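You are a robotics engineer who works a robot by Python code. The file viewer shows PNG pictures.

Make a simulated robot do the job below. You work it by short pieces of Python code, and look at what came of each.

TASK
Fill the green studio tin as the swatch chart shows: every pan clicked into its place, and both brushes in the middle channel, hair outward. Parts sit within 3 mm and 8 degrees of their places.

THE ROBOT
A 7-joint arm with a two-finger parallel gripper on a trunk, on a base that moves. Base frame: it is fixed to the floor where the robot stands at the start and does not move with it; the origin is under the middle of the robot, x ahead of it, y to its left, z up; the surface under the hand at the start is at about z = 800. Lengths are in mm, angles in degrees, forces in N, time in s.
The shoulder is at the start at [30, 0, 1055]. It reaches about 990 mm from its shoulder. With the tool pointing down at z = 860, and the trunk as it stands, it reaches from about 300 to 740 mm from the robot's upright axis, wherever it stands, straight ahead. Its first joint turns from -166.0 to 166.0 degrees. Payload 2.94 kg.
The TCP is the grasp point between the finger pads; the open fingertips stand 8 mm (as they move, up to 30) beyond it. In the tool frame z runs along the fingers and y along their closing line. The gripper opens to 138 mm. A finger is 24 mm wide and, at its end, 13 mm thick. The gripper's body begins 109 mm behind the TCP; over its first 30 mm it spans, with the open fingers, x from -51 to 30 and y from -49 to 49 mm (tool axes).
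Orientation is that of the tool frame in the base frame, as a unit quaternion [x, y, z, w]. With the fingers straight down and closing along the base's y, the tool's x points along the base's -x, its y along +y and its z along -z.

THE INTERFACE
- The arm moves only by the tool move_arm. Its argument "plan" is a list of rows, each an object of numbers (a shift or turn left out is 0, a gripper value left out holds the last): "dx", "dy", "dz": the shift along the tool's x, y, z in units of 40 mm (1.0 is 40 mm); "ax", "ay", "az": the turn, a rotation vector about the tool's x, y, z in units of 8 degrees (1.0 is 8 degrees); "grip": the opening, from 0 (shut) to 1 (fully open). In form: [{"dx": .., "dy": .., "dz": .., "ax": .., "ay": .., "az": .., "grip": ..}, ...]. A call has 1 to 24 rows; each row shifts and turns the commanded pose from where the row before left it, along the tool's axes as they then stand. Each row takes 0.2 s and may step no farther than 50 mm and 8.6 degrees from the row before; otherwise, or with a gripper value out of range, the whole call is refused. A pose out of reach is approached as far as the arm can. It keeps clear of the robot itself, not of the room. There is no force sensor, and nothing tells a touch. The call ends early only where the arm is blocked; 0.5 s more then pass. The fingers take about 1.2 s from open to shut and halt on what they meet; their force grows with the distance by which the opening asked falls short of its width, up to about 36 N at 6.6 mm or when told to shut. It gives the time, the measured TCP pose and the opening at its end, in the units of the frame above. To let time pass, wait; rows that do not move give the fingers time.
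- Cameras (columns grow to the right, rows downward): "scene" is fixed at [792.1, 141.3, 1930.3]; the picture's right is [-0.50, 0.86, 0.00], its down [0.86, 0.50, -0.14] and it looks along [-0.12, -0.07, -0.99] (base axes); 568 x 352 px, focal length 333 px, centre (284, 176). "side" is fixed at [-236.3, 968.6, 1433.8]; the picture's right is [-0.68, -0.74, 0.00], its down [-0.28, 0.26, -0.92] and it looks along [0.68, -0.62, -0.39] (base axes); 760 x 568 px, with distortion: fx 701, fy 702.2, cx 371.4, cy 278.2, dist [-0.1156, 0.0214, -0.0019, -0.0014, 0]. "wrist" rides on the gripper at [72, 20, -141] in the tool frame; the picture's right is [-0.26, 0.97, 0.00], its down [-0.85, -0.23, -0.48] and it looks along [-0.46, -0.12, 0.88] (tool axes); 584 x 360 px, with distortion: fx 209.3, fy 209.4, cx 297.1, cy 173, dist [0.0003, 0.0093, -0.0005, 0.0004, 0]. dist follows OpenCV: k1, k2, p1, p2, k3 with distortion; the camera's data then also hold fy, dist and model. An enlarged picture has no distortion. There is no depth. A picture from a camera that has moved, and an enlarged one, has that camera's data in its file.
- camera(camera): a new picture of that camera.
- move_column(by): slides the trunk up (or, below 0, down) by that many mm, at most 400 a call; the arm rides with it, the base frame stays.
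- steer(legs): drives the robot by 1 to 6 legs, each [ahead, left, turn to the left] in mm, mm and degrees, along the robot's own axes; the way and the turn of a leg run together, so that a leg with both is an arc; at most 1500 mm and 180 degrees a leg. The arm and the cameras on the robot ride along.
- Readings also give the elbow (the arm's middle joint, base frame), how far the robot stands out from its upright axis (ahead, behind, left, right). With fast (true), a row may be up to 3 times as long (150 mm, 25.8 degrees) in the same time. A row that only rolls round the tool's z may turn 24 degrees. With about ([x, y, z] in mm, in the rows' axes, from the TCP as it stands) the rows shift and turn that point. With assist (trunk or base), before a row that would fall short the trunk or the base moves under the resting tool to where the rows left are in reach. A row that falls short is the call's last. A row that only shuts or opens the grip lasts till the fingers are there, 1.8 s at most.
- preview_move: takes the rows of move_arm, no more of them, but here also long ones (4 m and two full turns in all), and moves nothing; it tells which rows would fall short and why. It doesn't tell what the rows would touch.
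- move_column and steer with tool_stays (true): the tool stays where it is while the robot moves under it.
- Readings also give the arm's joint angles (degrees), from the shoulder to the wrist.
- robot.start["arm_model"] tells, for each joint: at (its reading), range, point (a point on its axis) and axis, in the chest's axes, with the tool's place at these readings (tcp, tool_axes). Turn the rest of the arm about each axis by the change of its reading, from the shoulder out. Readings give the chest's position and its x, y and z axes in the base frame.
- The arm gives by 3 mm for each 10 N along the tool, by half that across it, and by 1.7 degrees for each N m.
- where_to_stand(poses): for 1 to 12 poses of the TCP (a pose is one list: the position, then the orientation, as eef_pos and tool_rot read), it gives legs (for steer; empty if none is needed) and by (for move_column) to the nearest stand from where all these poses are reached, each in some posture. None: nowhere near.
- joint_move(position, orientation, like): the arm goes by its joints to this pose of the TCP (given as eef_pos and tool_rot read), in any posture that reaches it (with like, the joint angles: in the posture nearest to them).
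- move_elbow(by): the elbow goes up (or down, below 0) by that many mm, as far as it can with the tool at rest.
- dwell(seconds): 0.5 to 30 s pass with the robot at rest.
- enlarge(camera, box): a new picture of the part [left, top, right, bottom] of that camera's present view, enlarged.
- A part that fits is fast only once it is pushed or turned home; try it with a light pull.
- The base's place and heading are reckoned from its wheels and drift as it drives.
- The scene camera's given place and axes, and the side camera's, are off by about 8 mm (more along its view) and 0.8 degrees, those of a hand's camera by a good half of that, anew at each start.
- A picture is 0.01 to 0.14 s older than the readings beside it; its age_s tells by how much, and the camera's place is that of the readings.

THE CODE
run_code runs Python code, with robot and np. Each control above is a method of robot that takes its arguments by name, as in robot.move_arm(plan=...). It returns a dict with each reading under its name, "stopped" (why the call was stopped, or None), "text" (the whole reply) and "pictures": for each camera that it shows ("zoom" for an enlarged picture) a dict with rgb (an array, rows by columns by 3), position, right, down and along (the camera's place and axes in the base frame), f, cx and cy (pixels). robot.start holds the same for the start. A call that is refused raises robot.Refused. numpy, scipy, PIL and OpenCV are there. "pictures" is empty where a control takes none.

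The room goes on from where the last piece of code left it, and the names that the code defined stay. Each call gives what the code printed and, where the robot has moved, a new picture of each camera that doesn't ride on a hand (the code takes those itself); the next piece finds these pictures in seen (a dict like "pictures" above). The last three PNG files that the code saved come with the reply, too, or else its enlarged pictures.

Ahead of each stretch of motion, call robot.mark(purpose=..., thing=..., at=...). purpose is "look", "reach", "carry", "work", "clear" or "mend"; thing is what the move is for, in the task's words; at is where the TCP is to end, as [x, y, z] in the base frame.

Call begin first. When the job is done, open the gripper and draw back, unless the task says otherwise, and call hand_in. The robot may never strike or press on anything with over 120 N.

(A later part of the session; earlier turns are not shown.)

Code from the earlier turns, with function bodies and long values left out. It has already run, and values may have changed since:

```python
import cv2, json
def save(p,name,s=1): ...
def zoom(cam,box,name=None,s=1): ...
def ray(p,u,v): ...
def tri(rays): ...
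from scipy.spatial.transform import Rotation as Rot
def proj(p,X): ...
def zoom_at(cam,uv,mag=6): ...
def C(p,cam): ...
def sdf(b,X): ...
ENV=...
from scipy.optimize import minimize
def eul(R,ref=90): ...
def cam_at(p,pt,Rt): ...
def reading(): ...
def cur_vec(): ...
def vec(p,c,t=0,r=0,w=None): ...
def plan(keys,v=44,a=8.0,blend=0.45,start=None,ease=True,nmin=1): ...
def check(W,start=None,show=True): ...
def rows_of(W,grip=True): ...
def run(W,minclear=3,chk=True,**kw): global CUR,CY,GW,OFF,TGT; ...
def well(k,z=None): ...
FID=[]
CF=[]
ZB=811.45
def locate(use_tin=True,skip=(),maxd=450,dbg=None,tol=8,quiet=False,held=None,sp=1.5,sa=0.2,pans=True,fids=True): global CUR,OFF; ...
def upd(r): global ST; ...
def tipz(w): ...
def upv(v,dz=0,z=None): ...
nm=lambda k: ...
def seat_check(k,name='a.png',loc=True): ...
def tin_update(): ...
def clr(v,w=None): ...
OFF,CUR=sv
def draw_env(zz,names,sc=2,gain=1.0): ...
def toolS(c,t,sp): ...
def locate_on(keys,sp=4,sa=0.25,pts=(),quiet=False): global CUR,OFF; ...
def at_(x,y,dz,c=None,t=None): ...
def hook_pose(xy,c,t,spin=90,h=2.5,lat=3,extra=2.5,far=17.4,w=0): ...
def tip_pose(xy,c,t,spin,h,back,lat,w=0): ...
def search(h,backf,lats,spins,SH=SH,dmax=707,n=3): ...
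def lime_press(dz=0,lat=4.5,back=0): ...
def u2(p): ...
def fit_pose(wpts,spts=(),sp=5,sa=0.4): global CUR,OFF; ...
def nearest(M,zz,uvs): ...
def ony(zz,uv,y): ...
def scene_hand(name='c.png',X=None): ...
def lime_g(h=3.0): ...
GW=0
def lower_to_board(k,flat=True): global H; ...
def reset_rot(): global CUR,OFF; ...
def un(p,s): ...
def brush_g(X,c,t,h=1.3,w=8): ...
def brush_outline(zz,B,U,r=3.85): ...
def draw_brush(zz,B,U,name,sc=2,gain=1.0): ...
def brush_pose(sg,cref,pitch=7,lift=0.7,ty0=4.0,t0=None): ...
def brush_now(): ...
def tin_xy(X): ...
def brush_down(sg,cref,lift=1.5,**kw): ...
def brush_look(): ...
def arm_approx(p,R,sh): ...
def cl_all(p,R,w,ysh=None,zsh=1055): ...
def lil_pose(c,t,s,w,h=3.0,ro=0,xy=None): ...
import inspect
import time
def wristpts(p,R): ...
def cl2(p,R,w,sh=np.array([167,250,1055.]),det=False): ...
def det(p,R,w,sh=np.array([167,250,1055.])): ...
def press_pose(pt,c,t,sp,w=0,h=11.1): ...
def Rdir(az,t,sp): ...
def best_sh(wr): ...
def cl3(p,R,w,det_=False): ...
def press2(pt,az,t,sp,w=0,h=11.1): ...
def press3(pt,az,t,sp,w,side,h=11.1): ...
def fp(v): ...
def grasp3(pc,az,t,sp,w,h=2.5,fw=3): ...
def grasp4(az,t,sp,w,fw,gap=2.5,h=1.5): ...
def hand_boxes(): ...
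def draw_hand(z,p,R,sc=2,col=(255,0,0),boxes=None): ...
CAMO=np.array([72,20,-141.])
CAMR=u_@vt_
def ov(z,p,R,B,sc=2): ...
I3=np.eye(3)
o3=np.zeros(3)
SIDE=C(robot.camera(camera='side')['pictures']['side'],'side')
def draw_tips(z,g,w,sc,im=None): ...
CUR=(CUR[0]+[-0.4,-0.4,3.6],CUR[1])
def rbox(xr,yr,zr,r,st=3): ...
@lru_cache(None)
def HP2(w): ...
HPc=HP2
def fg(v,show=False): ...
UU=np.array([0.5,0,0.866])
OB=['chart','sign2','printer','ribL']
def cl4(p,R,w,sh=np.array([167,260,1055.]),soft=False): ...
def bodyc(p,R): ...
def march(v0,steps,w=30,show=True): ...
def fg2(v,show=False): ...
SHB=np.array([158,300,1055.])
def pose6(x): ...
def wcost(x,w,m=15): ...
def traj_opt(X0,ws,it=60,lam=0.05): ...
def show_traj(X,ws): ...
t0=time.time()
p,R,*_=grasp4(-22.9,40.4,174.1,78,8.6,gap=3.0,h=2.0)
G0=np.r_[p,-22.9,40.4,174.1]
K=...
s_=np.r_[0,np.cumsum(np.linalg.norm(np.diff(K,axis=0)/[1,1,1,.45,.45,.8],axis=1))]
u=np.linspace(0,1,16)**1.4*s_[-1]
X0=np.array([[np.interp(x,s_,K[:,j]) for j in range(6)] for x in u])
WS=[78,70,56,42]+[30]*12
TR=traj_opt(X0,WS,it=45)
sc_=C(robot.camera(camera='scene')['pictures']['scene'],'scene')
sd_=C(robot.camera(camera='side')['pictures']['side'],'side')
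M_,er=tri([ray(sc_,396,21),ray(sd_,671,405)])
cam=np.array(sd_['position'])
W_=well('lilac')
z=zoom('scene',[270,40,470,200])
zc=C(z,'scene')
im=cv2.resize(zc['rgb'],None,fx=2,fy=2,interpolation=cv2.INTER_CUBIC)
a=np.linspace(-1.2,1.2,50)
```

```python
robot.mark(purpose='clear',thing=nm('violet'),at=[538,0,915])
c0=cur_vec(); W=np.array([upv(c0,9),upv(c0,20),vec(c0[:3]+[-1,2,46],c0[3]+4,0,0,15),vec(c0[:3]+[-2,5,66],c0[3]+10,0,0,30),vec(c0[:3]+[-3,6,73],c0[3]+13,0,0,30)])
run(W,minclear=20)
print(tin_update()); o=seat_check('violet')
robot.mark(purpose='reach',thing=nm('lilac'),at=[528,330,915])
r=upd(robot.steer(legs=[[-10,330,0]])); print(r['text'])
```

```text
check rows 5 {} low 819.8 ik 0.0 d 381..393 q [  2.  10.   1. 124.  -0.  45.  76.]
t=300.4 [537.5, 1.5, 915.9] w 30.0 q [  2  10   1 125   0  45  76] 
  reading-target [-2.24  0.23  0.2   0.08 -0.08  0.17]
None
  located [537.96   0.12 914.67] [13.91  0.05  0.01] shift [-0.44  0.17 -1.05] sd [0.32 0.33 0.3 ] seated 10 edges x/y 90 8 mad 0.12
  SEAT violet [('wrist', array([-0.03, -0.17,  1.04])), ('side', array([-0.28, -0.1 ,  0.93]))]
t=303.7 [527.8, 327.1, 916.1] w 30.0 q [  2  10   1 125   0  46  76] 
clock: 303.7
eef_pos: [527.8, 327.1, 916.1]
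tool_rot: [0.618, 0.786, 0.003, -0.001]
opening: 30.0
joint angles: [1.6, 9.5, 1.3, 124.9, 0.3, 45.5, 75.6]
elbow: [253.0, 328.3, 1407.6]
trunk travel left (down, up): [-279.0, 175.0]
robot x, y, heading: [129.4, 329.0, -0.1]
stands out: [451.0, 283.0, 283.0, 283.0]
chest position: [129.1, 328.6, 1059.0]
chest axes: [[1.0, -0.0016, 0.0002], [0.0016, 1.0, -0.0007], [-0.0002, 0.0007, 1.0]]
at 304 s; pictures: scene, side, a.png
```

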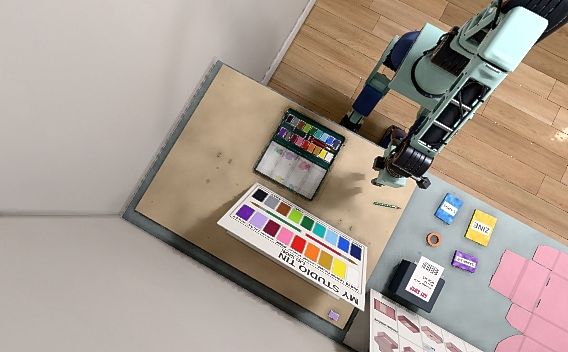

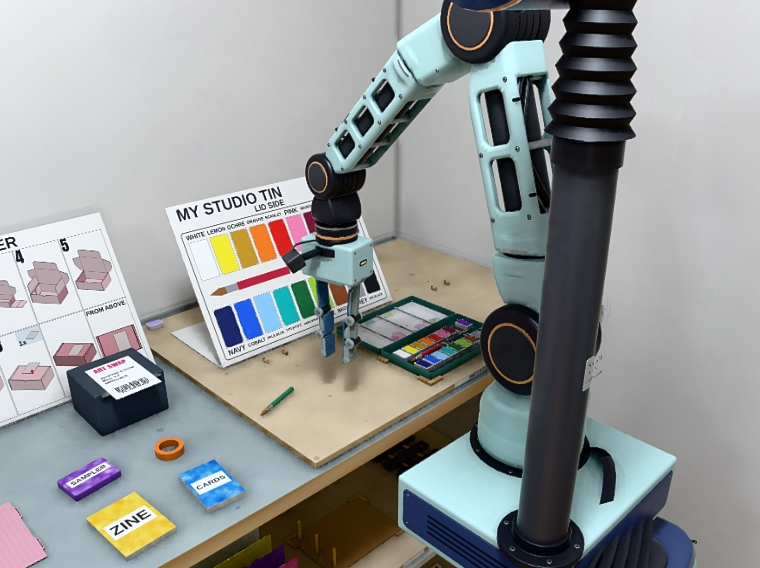

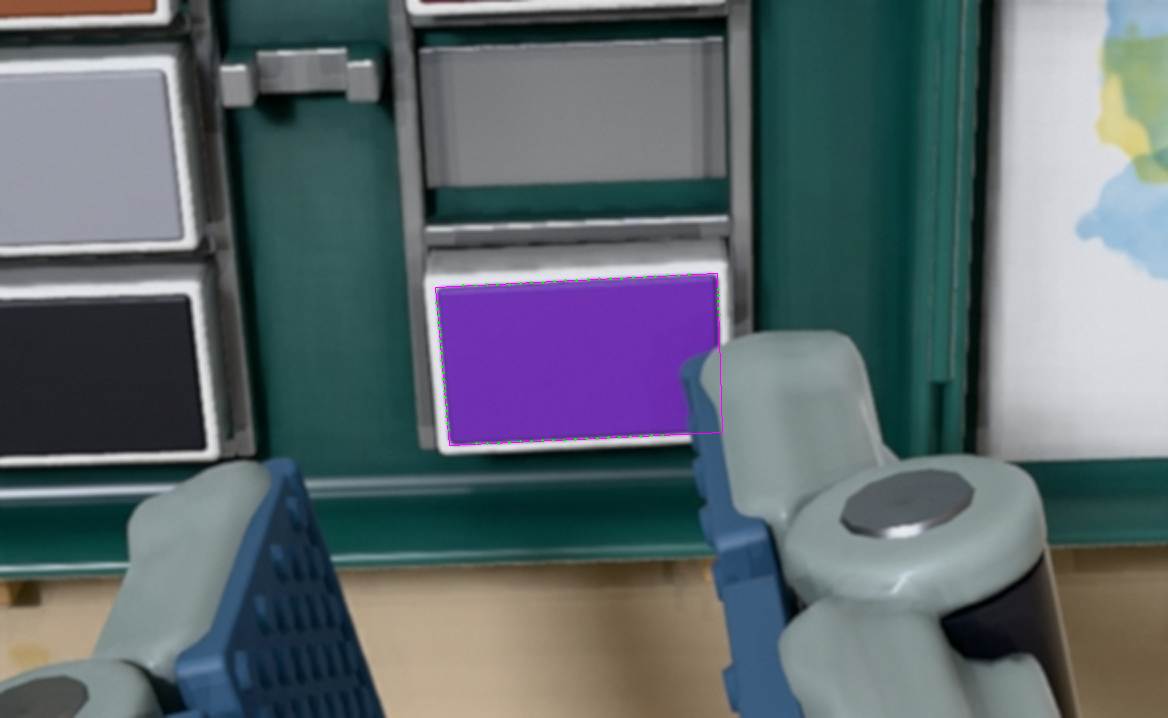

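```python
_,pr,Rr=reading(); print(OFF[0],np.degrees(Rot.from_matrix(OFF[1]).as_rotvec()))
off_t=CUR[0]-np.array([537.5,1.5,915.9]); print('offset before the drive',off_t)
OFF=(off_t.copy(),np.eye(3)); CUR=(pr+off_t,Rr); print(CUR[0],pr)
full=locate(use_tin=True,sp=5,sa=0.4,tol=12); save(full,'a.png',1.6)
X=CUR[0]+CUR[1]@[0,0,-90]
zs=C(zoom_at('side',proj(SIDE,X)[0],3),'side'); B=[(((-30,30),(-49,49),(-175,-113)),I3,o3,(255,0,0)),(((-12,12),(15,28),(-2,30)),I3,o3,(255,0,0)),(((-12,12),(-28,-15),(-2,30)),I3,o3,(255,0,0))]
save(ov(zs,*CUR,B,1.6),'b.png'); print(len(FID),len(CF),[np.round(F['c']) for F in FID+CF])
```

```text
[-6.08 -3.99  0.36] [-0.35  0.29 -0.15]
offset before the drive [ 0.46 -1.38 -1.23]
[530.98 324.7  915.33] [530.53 326.08 916.56]
  located [527.3  328.91 914.71] [13.67  0.32 -0.32] shift [-3.68  4.21 -0.62] sd [0.51 0.39 0.51] [] fid 6 tin [] rms 0.12
13 27 [array([ 964., -265.,  811.]), array([ 811., -140.,  811.]), array([ 756., -136.,  811.]), array([969., -40., 811.]), array([ 805., -206.,  811.]), array([ 707., -183.,  811.]), array([657., 318., 811.]), array([719., 428., 811.]), array([656., 460., 811.]), array([538., 341., 811.]), array([424., 464., 811.]), array([443., 346., 811.]), array([ 496., -272.,  811.]), array([741.,  21., 834.]), array([741.,  48., 834.]), array([741.,  88., 834.]), array([742., 171., 834.]), array([742., 257., 834.]), array([742., 345., 834.]), array([742., 400., 834.]), array([781.,  24., 903.]), array([781.,  66., 903.]), array([781., 110., 903.]), array([796.,  41., 930.]), array([796.,  86., 929.]), array([811.,  24., 955.]), array([811.,  66., 955.]), array([ 849.,   24., 1020.]), array([ 849.,   66., 1020.]), array([ 849.,  110., 1020.]), array([782., 405., 904.]), array([782., 364., 904.]), array([797., 385.,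 929.]), array([813., 405., 955.]), array([812., 364., 955.]), array([ 850.,  406., 1020.]), array([ 850.,  364., 1020.]), array([ 872.,  396., 1059.]), array([797., 216., 929.]), array([ 872.,  196., 1059.])]
at 304 s; pictures: a.png, b.png
```

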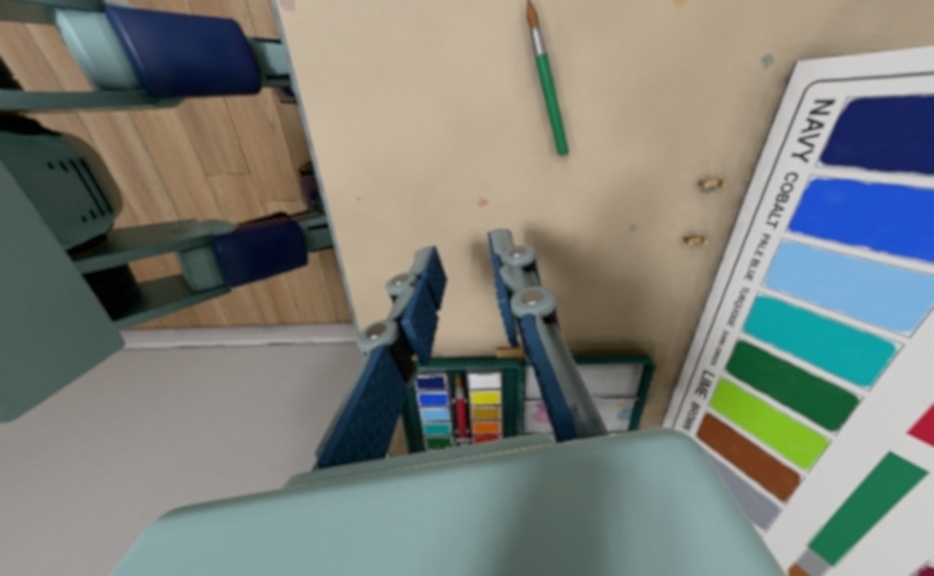

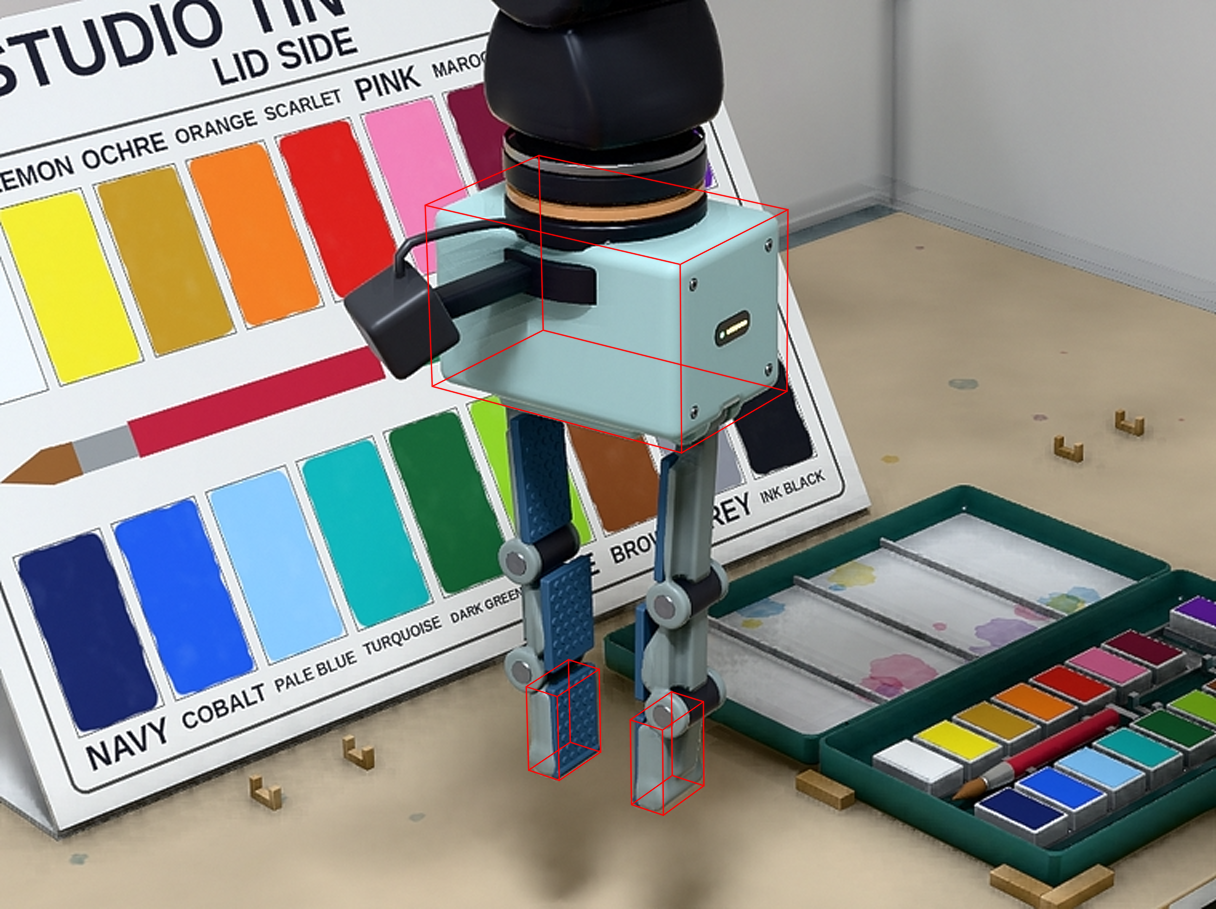

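```python
SHB=np.array([157,331,1055.])
X0=TR.copy(); X0[15]=[790,497,915,-52,50,170]; X0[14]=[808,485,911,-50,50,168]; X0[13]=[825,474,907,-48,50,167]
TR=traj_opt(X0,WS,it=40,lam=0.09); show_traj(TR,WS)
def v6(x,w=None): return np.r_[x[:3],eul(Rdir(*x[3:6]),230),np.nan if w is None else w]
for i in (0,3,6,11,13,15): print(i,v6(TR[i]))
reset_rot()
keys=[vec((575,400,935),75,8),vec((650,480,940),150,28,4),vec((745,510,925),203,46,8),v6(TR[15]),v6(TR[13])]
W=plan(keys); print(len(W)); check(W)
for i in range(0,len(W),3): print(np.round(W[i],0),clr(W[i]))
rows=rows_of(W)
print(robot.preview_move(plan=rows[:24])['text'])
rows2=rows_of(W[1::2] if len(W)%2==0 else W[::2]); print(robot.preview_move(plan=rows2)['text'])
```

```text
cost 218.26940167482184 36
0 [976.8 418.3 860.4 -22.9  40.4 174.1] w 78 [ 6.1  6.  90.8 40.3] mid 6.5 d 676 low 16.9
1 [979.9 399.3 862.3 -30.9  43.3 169.3] w 70 [ 8.3  9.4 93.4 35.6] mid 8.9 d 683 low 15.9
2 [979.5 384.3 863.4 -37.4  45.7 165.6] w 56 [10.4 11.5 92.7 34.7] mid 8.9 d 690 low 15.6
3 [973.1 376.3 864.5 -43.   48.1 162.2] w 42 [ 9.  10.2 86.4 33.5] mid 8.7 d 693 low 16.7
4 [960.3 375.7 867.9 -47.2  50.3 159.1] w 30 [ 9.4  9.5 77.  30. ] mid 9.4 d 690 low 21.0
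5 [944.2 381.3 872.9 -49.6  52.1 157.4] w 30 [10.3  9.9 66.9 20.9] mid 9.7 d 683 low 25.7
6 [928.1 391.7 877.9 -51.   53.6 157.4] w 30 [11.7 11.  57.2 21.2] mid 12.1 d 674 low 31.1
7 [912.9 403.9 882.8 -51.7  54.6 157.9] w 30 [12.8 18.9 48.9 24. ] mid 14.1 d 666 low 36.2
8 [897.6 416.3 887.5 -51.8  55.1 158.9] w 30 [21.9 20.8 42.5 32.9] mid 19.6 d 657 low 41.4
9 [882.2 428.5 892.  -51.7  55.1 160.2] w 30 [21.8 20.6 38.7 43.5] mid 19.7 d 647 low 46.3
10 [866.8 440.2 896.2 -51.5  54.8 161.8] w 30 [18.6 24.4 40.1 55.2] mid 18.1 d 638 low 50.9
11 [851.5 451.6 900.2 -51.4  54.2 163.4] w 30 [21.4 23.7 45.3 66.6] mid 17.1 d 629 low 55.3
12 [836.3 462.9 904.  -51.4  53.4 165.1] w 30 [15.6 32.5 46.2 77.8] mid 15.1 d 622 low 59.5
13 [821.1 474.1 907.7 -51.6  52.4 166.7] w 30 [18.5 37.  44.  90.6] mid 21.0 d 616 low 63.6
14 [805.6 485.6 911.4 -51.8  51.2 168.3] w 30 [ 23.7  46.2  35.6 105.4] mid 23.6 d 610 low 67.5
15 [790. 497. 915. -52.  50. 170.] w 30 [ 28.7  58.9  32.  121.5] mid 0.0 d 604 low 71.5
0 [976.78 418.34 860.4  254.83  40.14  -5.      nan]
3 [973.05 376.33 864.54 252.62  45.16 -18.81    nan]
6 [928.12 391.69 877.94 254.16  48.01 -27.62    nan]
11 [851.52 451.63 900.17 245.66  51.04 -21.66    nan]
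13 [821.06 474.15 907.71 239.58  50.41 -16.62    nan]
15 [790.   497.   915.   233.34  48.97 -11.69    nan]
30
check rows 30 {'chart': 18.5, 'sign2': 37.0, 'printer': 34.2} low 875.0 ik 0.0 d 394..627 q [-20.  55.  18.  71. -74.  72. -75.]
[531. 334. 916.  18.   1.  -0.  30.] {}
[549. 361. 924.  41.   4.  -0.  30.] {}
[568. 387. 930.  64.   7.   0.  30.] {}
[588. 413. 935.  87.  12.   1.  30.] {}
[610. 437. 937. 110.  17.   2.  30.] {}
[633. 460. 938. 132.  23.   3.  30.] {}
[661. 480. 937. 154.  30.   4.  30.] {}
[695. 494. 933. 175.  37.   6.  30.] {'printer': 66.7}
[735. 504. 926. 198.  44.   6.  30.] {'chart': 61.9, 'printer': 48.4}
[784. 498. 916. 228.  49.  -8.  30.] {'chart': 29.8, 'sign2': 65.3, 'printer': 34.2}
every row is in reach
every row is in reach
at 304 s; pictures: scene, side
```

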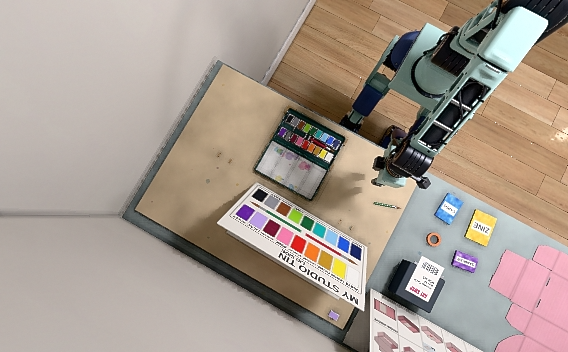

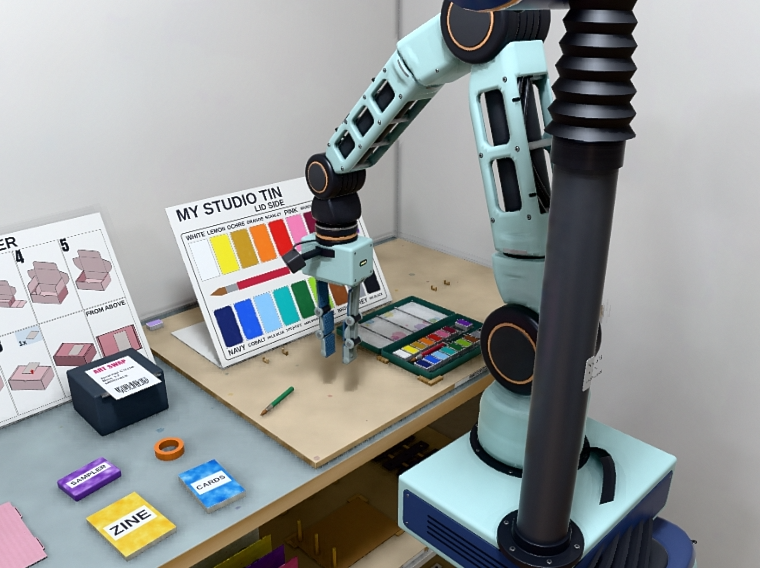

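```python
k='lilac'
robot.mark(purpose='reach',thing=nm(k),at=list(G0[:3]))
keys=[vec((575,400,935),75,8),vec((650,480,940),150,28,4),vec((745,510,928),203,45,4),v6(TR[15]),v6(TR[14])]
W=plan(keys); run(W,minclear=20)
full=locate(use_tin=False,sp=5,sa=0.4,tol=12)
im=draw_env(full,['chart','sign2','cbase'],2); save(im,'a.png')
```

```text
check rows 29 {'chart': 23.7, 'sign2': 46.2, 'printer': 33.1} low 879.0 ik 0.0 d 394..632 q [-21.  53.  19.  73. -72.  73. -72.]
t=307.8 [627.3, 452.4, 939.7] w 30.0 q [ -8  39  19  79 -19  85  -7] 
t=311.1 [809.4, 482.3, 913.4] w 30.0 q [-22  53  18  73 -71  73 -73] 
  reading-target [-1.7  -1.83 -0.15 -0.07 -0.29 -0.48]
  located [810.08 485.56 911.66] [236.43  49.39 -14.73] shift [ 4.45 -0.    0.31] sd [0.17 0.22 0.2 ] ['lilac'] fid 7 tin [] rms 0.41
at 311 s; pictures: scene, side, a.png
```

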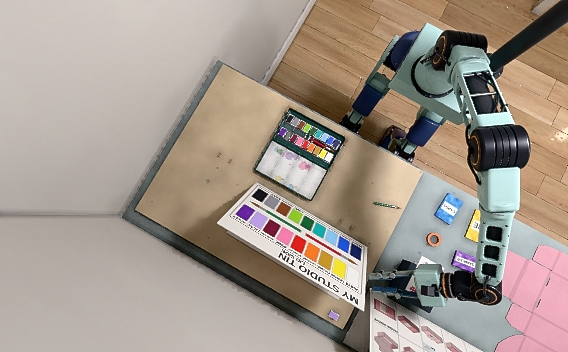

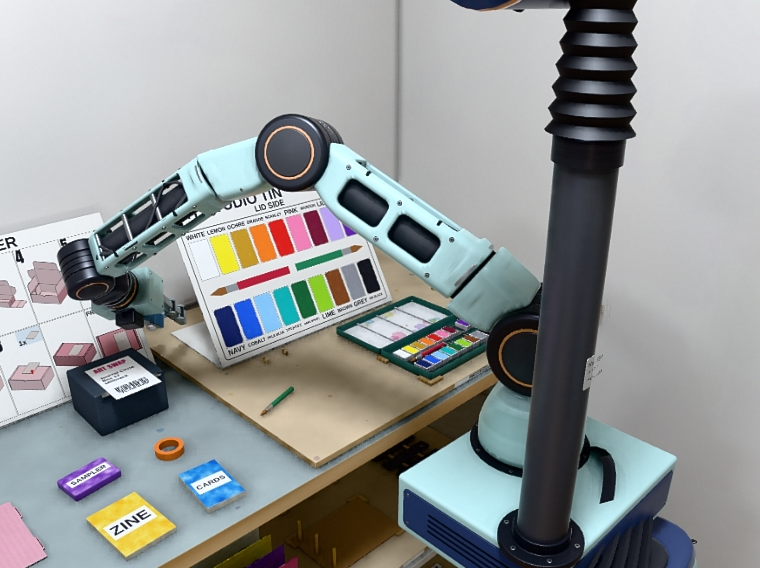

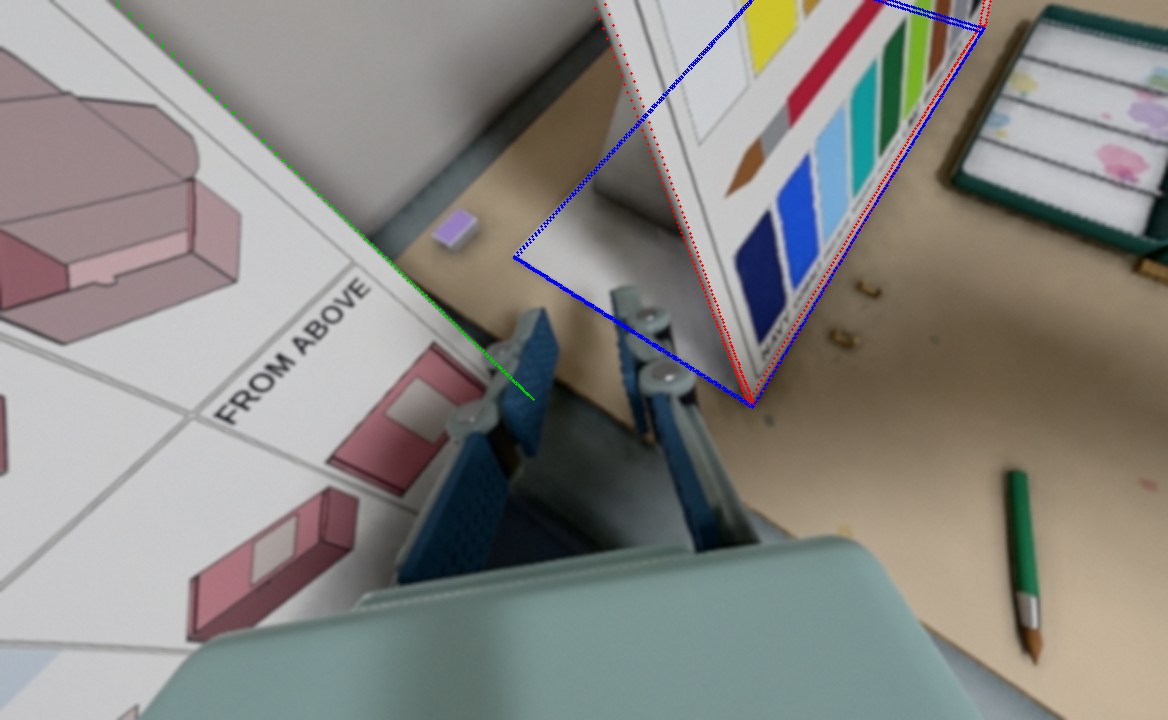

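```python
za=cam_at(C(zoom('wrist',[190,0,400,215]),'wrist'),*CUR)
save(draw_env(za,['chart','sign2','cbase','ribL','ribL2'],2,1.3),'a.png')
zb=cam_at(C(zoom('wrist',[40,0,280,200]),'wrist'),*CUR)
save(draw_env(zb,['chart','sign2'],2,1.2),'b.png')
zc=C(zoom('scene',[330,225,450,330]),'scene'); im=draw_env(zc,['chart','sign2'],2.4); save(im,'c.png')
print(za['rgb'].shape)
```

```text
(359, 584, 3)
at 311 s; pictures: a.png, b.png, c.png
```

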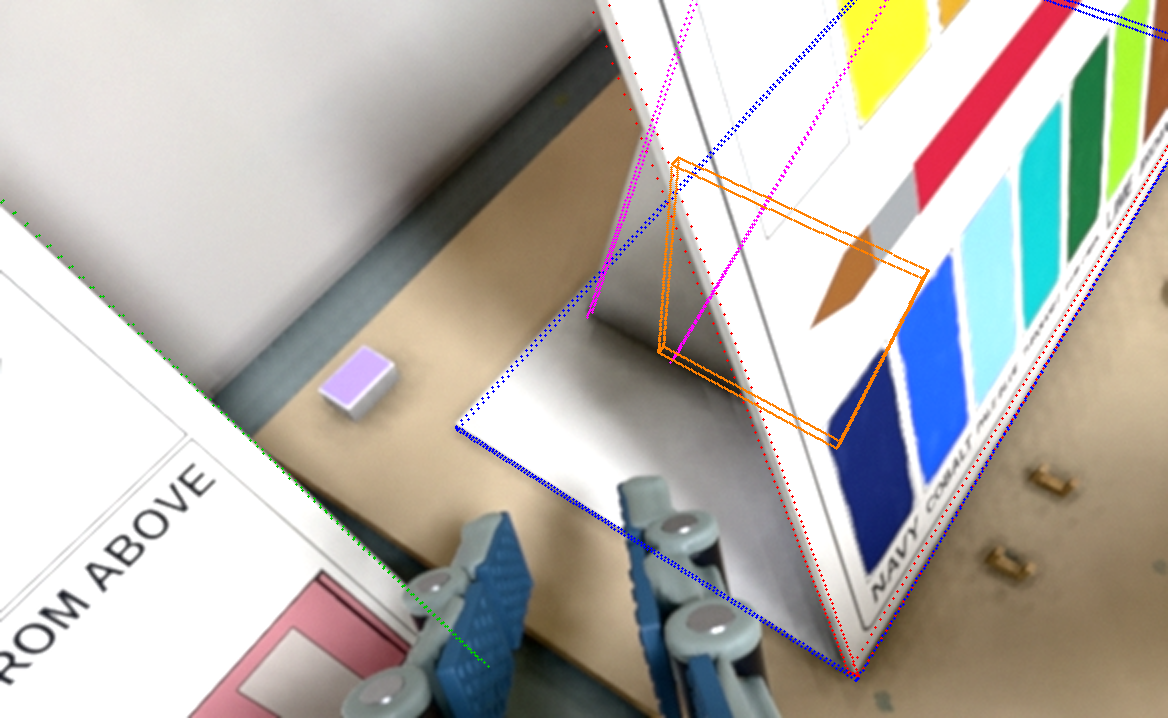

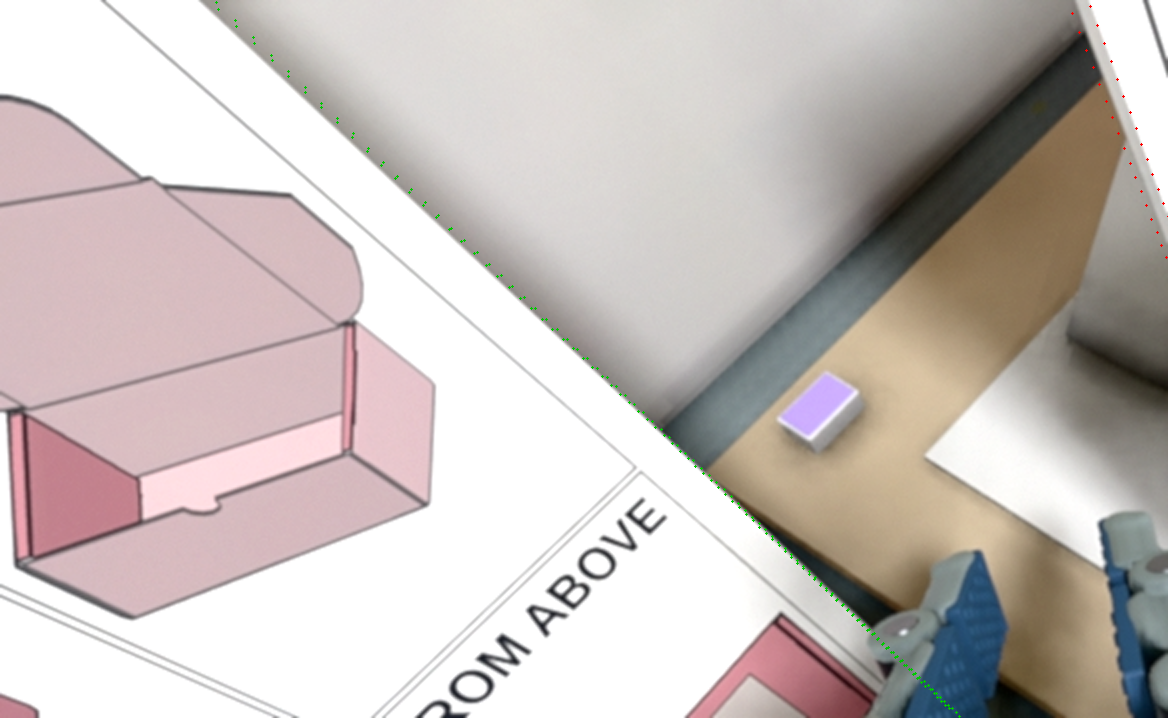

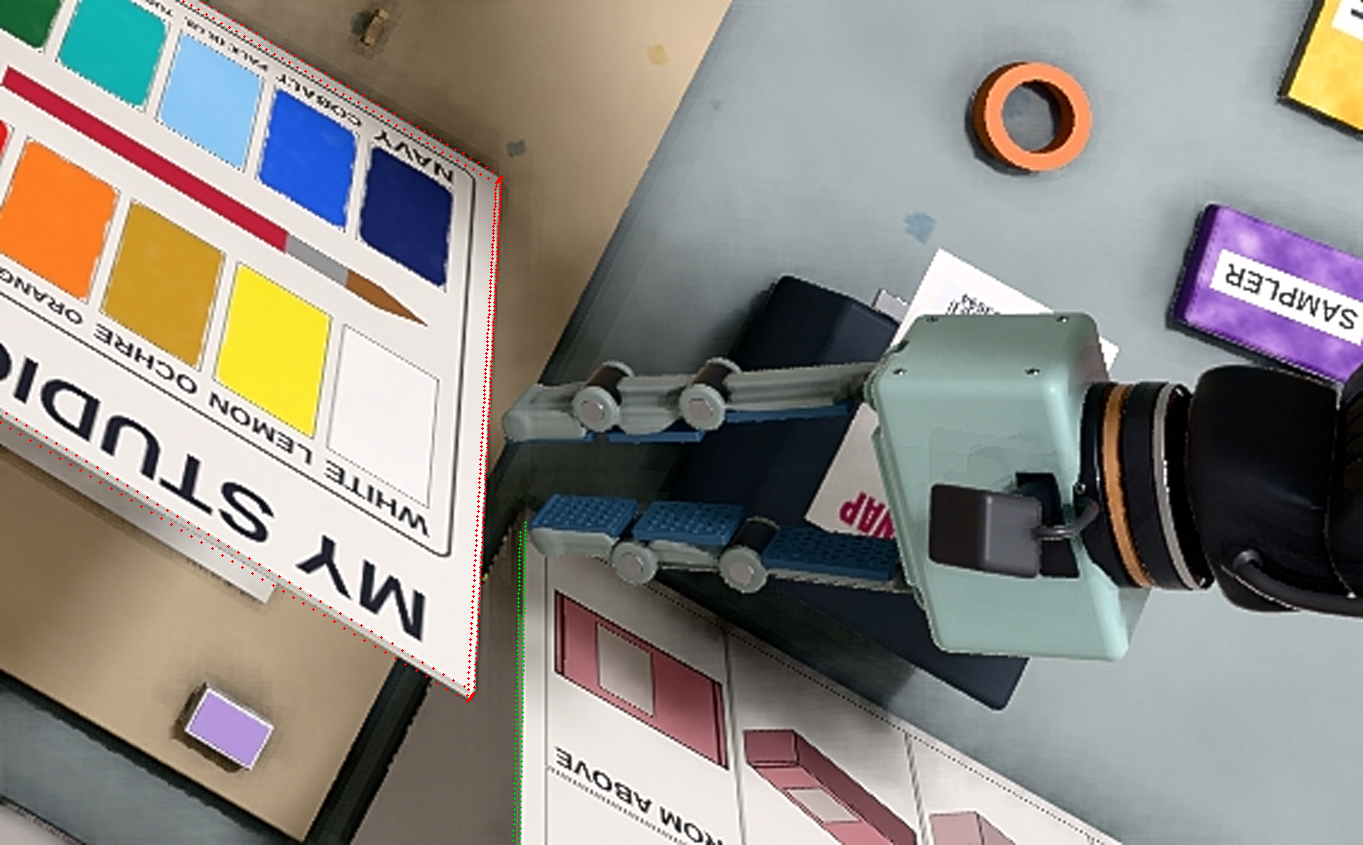

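```python
Wall=np.array([v6(TR[i],WS[i]) for i in range(13,-1,-1)])
print(robot.preview_move(plan=rows_of(Wall))['text'])
check(Wall)
W=plan([v6(TR[i],30) for i in range(13,6,-1)],v=22,blend=0.3); print(len(W))
run(W,minclear=11)
full=locate(use_tin=False,sp=3,sa=0.3,tol=12)
save(draw_env(full,['chart','sign2','cbase'],2),'a.png'); print(clr(cur_vec()))
```

```text
every row is in reach
check rows 14 {'chart': 6.1, 'cbase': 34.9, 'sign2': 6.0, 'printer': 38.7, 'wallB': 19.6, 'ribL': 20.7, 'ribL2': 32.3} low 827.0 ik 0.0 d 609..687 q [  -2.   66.   27.   51.  -69.   46. -114.]
8
check rows 8 {'chart': 12.8, 'cbase': 34.9, 'sign2': 18.9, 'printer': 38.4, 'ribL': 24.0, 'ribL2': 36.6} low 847.7 ik 0.0 d 609..660 q [-15.  65.  15.  56. -77.  67. -92.]
t=313.1 [909.7, 401.0, 883.7] w 30.0 q [-15  65  15  57 -78  66 -91] 
  reading-target [-0.04 -1.39  0.9   0.19  0.21  0.19]
  located [914.41 402.52 882.25] [253.5   49.1  -27.96] shift [ 1.51 -1.41 -0.5 ] sd [2.22 1.83 2.25] [] fid 1 tin [] rms 0.02
{'chart': 12.3, 'cbase': 35.0, 'sign2': 18.9, 'printer': 49.5, 'ribL': 22.9, 'ribL2': 36.8}
at 313 s; pictures: scene, side, a.png
```

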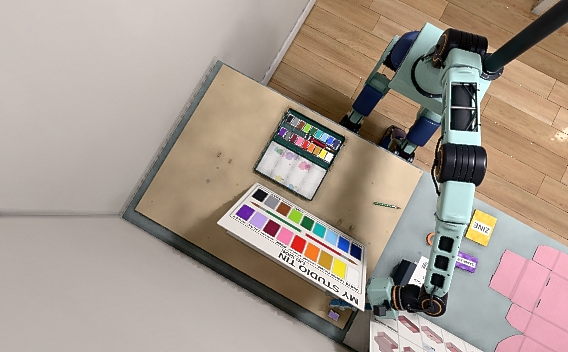

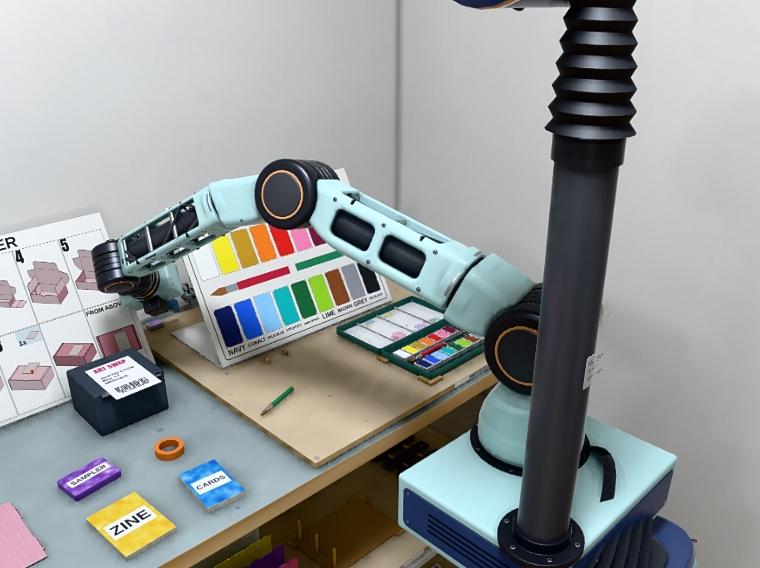

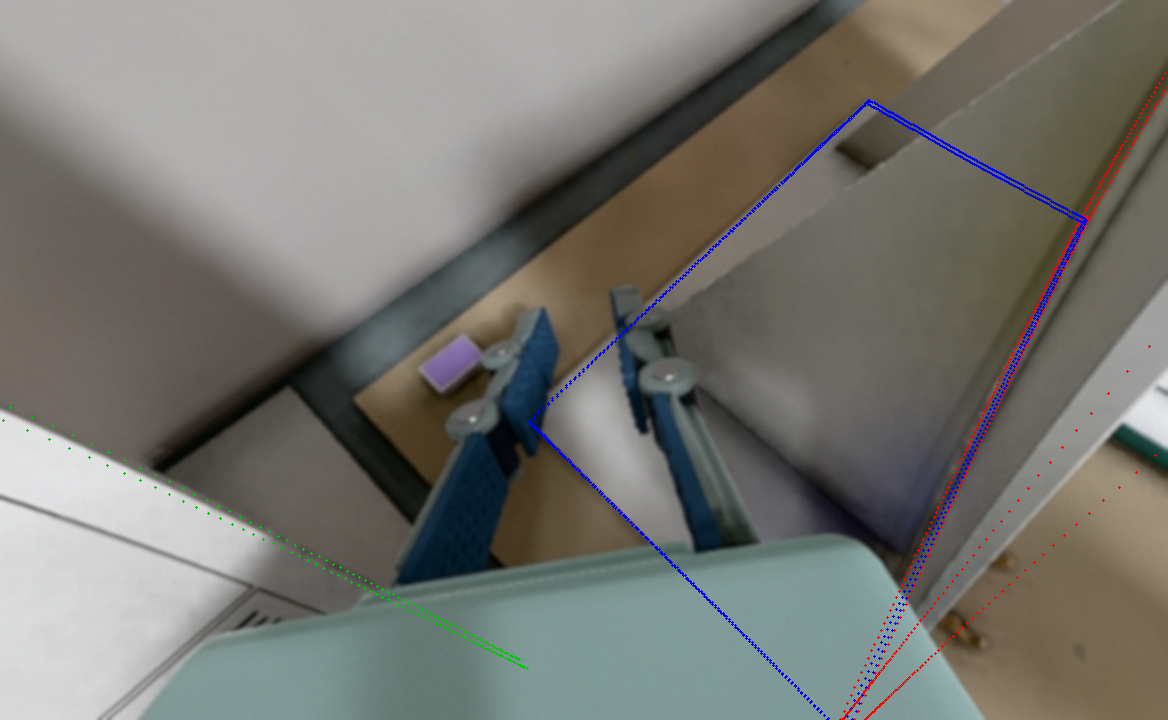

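```python
full=locate_on(['lilac'],sp=3,sa=0.25)
def hand_ov(z,sc):
    h=GW/2; e=tipz(GW)
    B=[(((-30,30),(-49,49),(-175,-113)),I3,o3,(255,0,0)),(((-12,12),(h,h+13),(e-32,e)),I3,o3,(255,0,0)),(((-12,12),(-h-13,-h),(e-32,e)),I3,o3,(255,0,0)),(((-12,12),(-12,12),(-27,-2)),CAMR,CAMO,(0,255,0))]
    im=ov(z,*CUR,B,sc)
    T_=np.array([[13.6,s*(h+a),e-b] for s in (1,-1) for a,b in ((13,37),(13.9,77))])
    for q in (proj(z,T_@CUR[1].T+CUR[0])+.5)*sc-.5: cv2.circle(im,(int(round(q[0])),int(round(q[1]))),3,(255,255,0),-1)
    return im
zc=C(zoom('scene',[320,265,420,335]),'scene'); save(hand_ov(zc,2.4),'c.png')
zs=C(zoom('side',[85,225,225,345]),'side'); save(hand_ov(zs,1.6),'b.png')
save(draw_env(full,['chart','sign2','cbase','ribL'],2,1.3),'a.png')
```

```text
located [911.83 403.33 882.83] [253.46  49.1  -28.03] shift [-2.58  0.81  0.58] sd [1.13 0.56 2.13] ['lilac']
at 313 s; pictures: c.png, b.png, a.png
```

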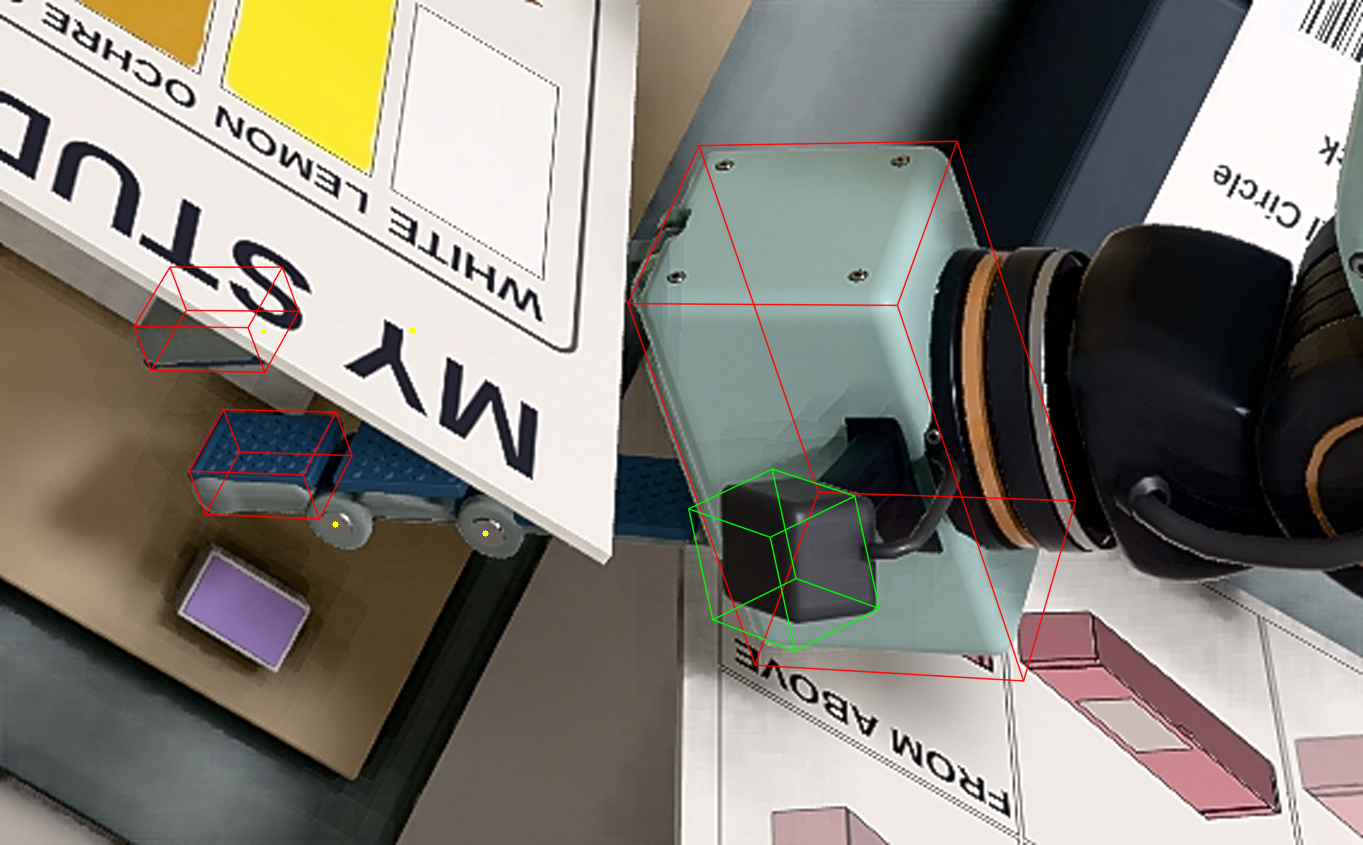

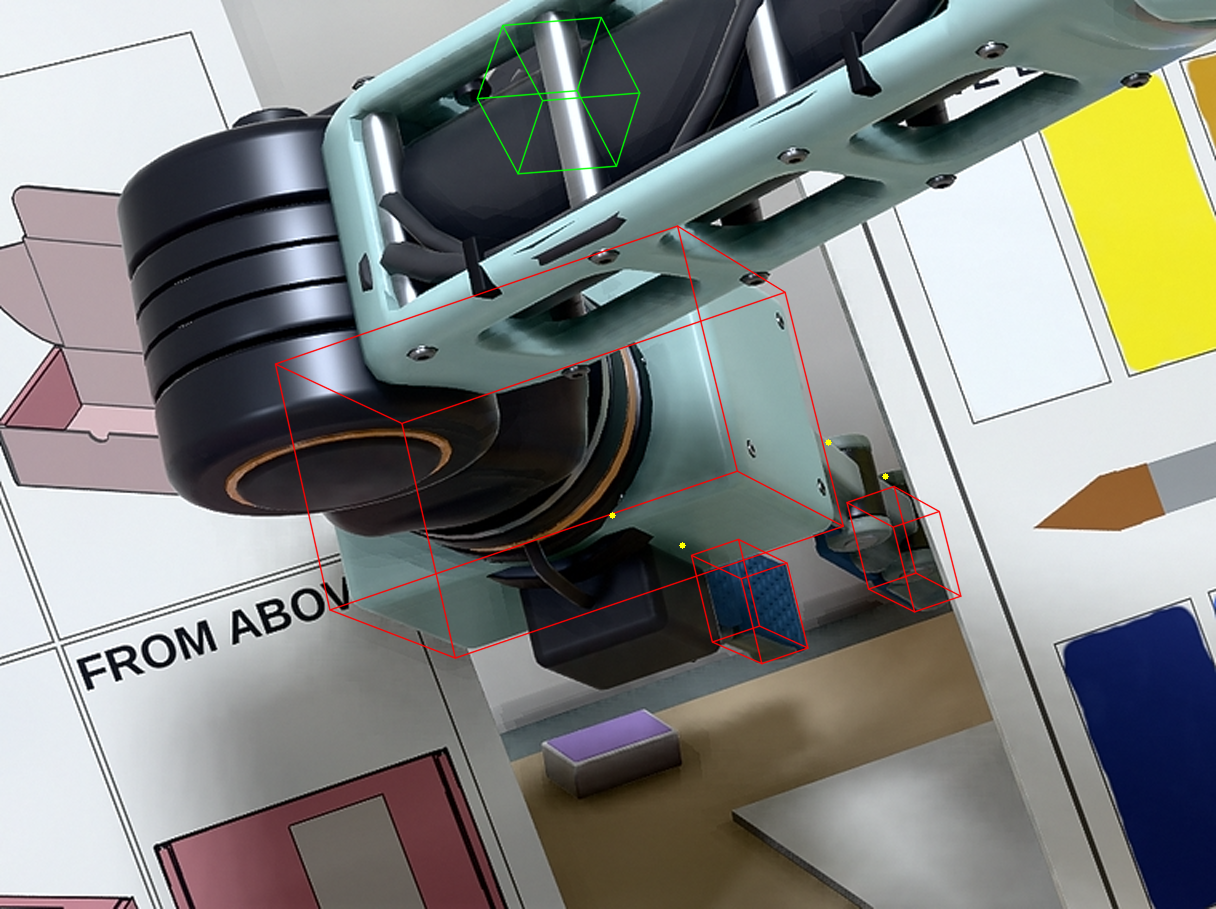

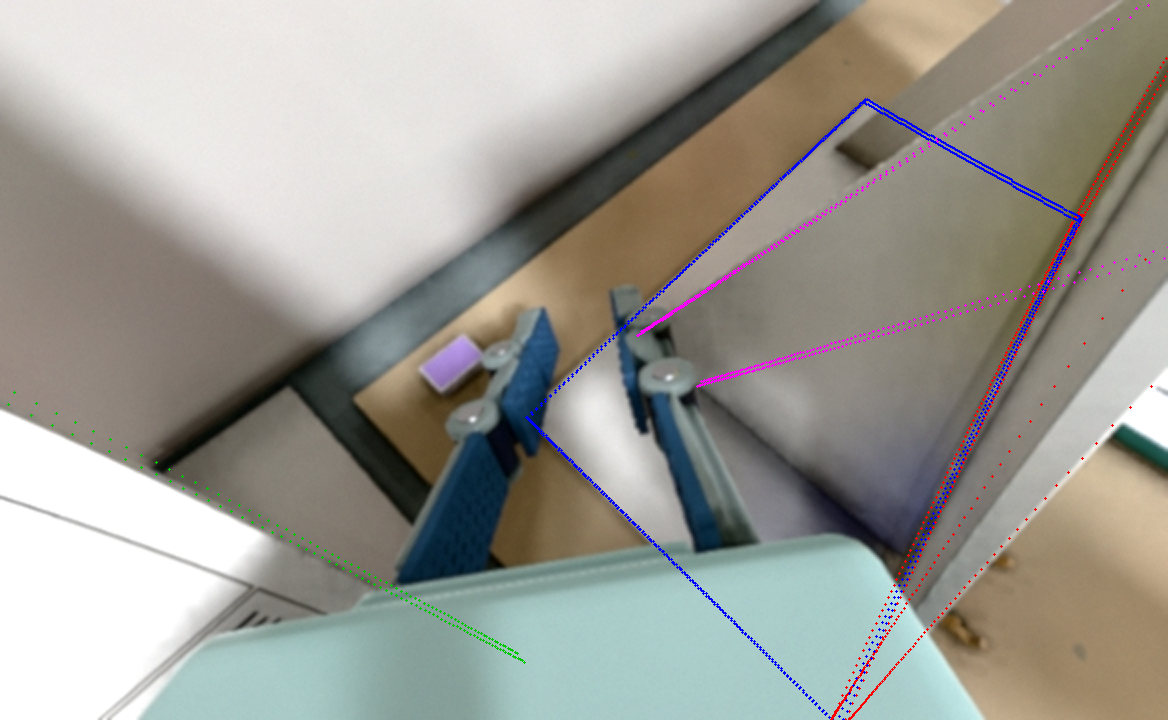

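```python
CUR=(CUR[0]+[-0.3,0.5,0],CUR[1]); OFF=(OFF[0]+[-0.3,0.5,0],OFF[1])
W=plan([v6(TR[i],WS[i]) for i in range(6,1,-1)],v=15,a=5,blend=0.25); print(len(W))
run(W,minclear=8)
full=locate_on(['lilac'],sp=2,sa=0.25)
zc=C(zoom('scene',[320,265,420,335]),'scene'); save(hand_ov(zc,2.4),'c.png')
zs=C(zoom('side',[95,235,235,355]),'side'); save(hand_ov(zs,1.6),'b.png')
save(draw_env(full,['chart','sign2','cbase','ribL'],2,1.3),'a.png'); print(clr(cur_vec()))
```

```text
7
check rows 7 {'chart': 8.1, 'cbase': 34.7, 'sign2': 9.4, 'printer': 50.5, 'wallB': 20.8, 'ribL': 20.3, 'ribL2': 32.5} low 827.0 ik 0.0 d 659..685 q [  -6.   70.   22.   45.  -73.   54. -109.]
t=314.9 [978.0, 383.2, 863.0] w 55.7 q [  -7   70   22   44  -72   54 -109] 
  reading-target [ 0.61  0.95 -0.27  0.38 -0.02 -0.49]
  located [980.53 384.18 863.26] [253.18  43.92 -14.38] shift [ 1.   -0.14 -0.13] sd [0.63 0.4  1.36] ['lilac']
{'chart': 10.7, 'cbase': 52.4, 'sign2': 11.8, 'wallB': 19.9, 'ribL': 35.3, 'ribL2': 49.1}
at 315 s; pictures: scene, side, c.png, b.png, a.png
```

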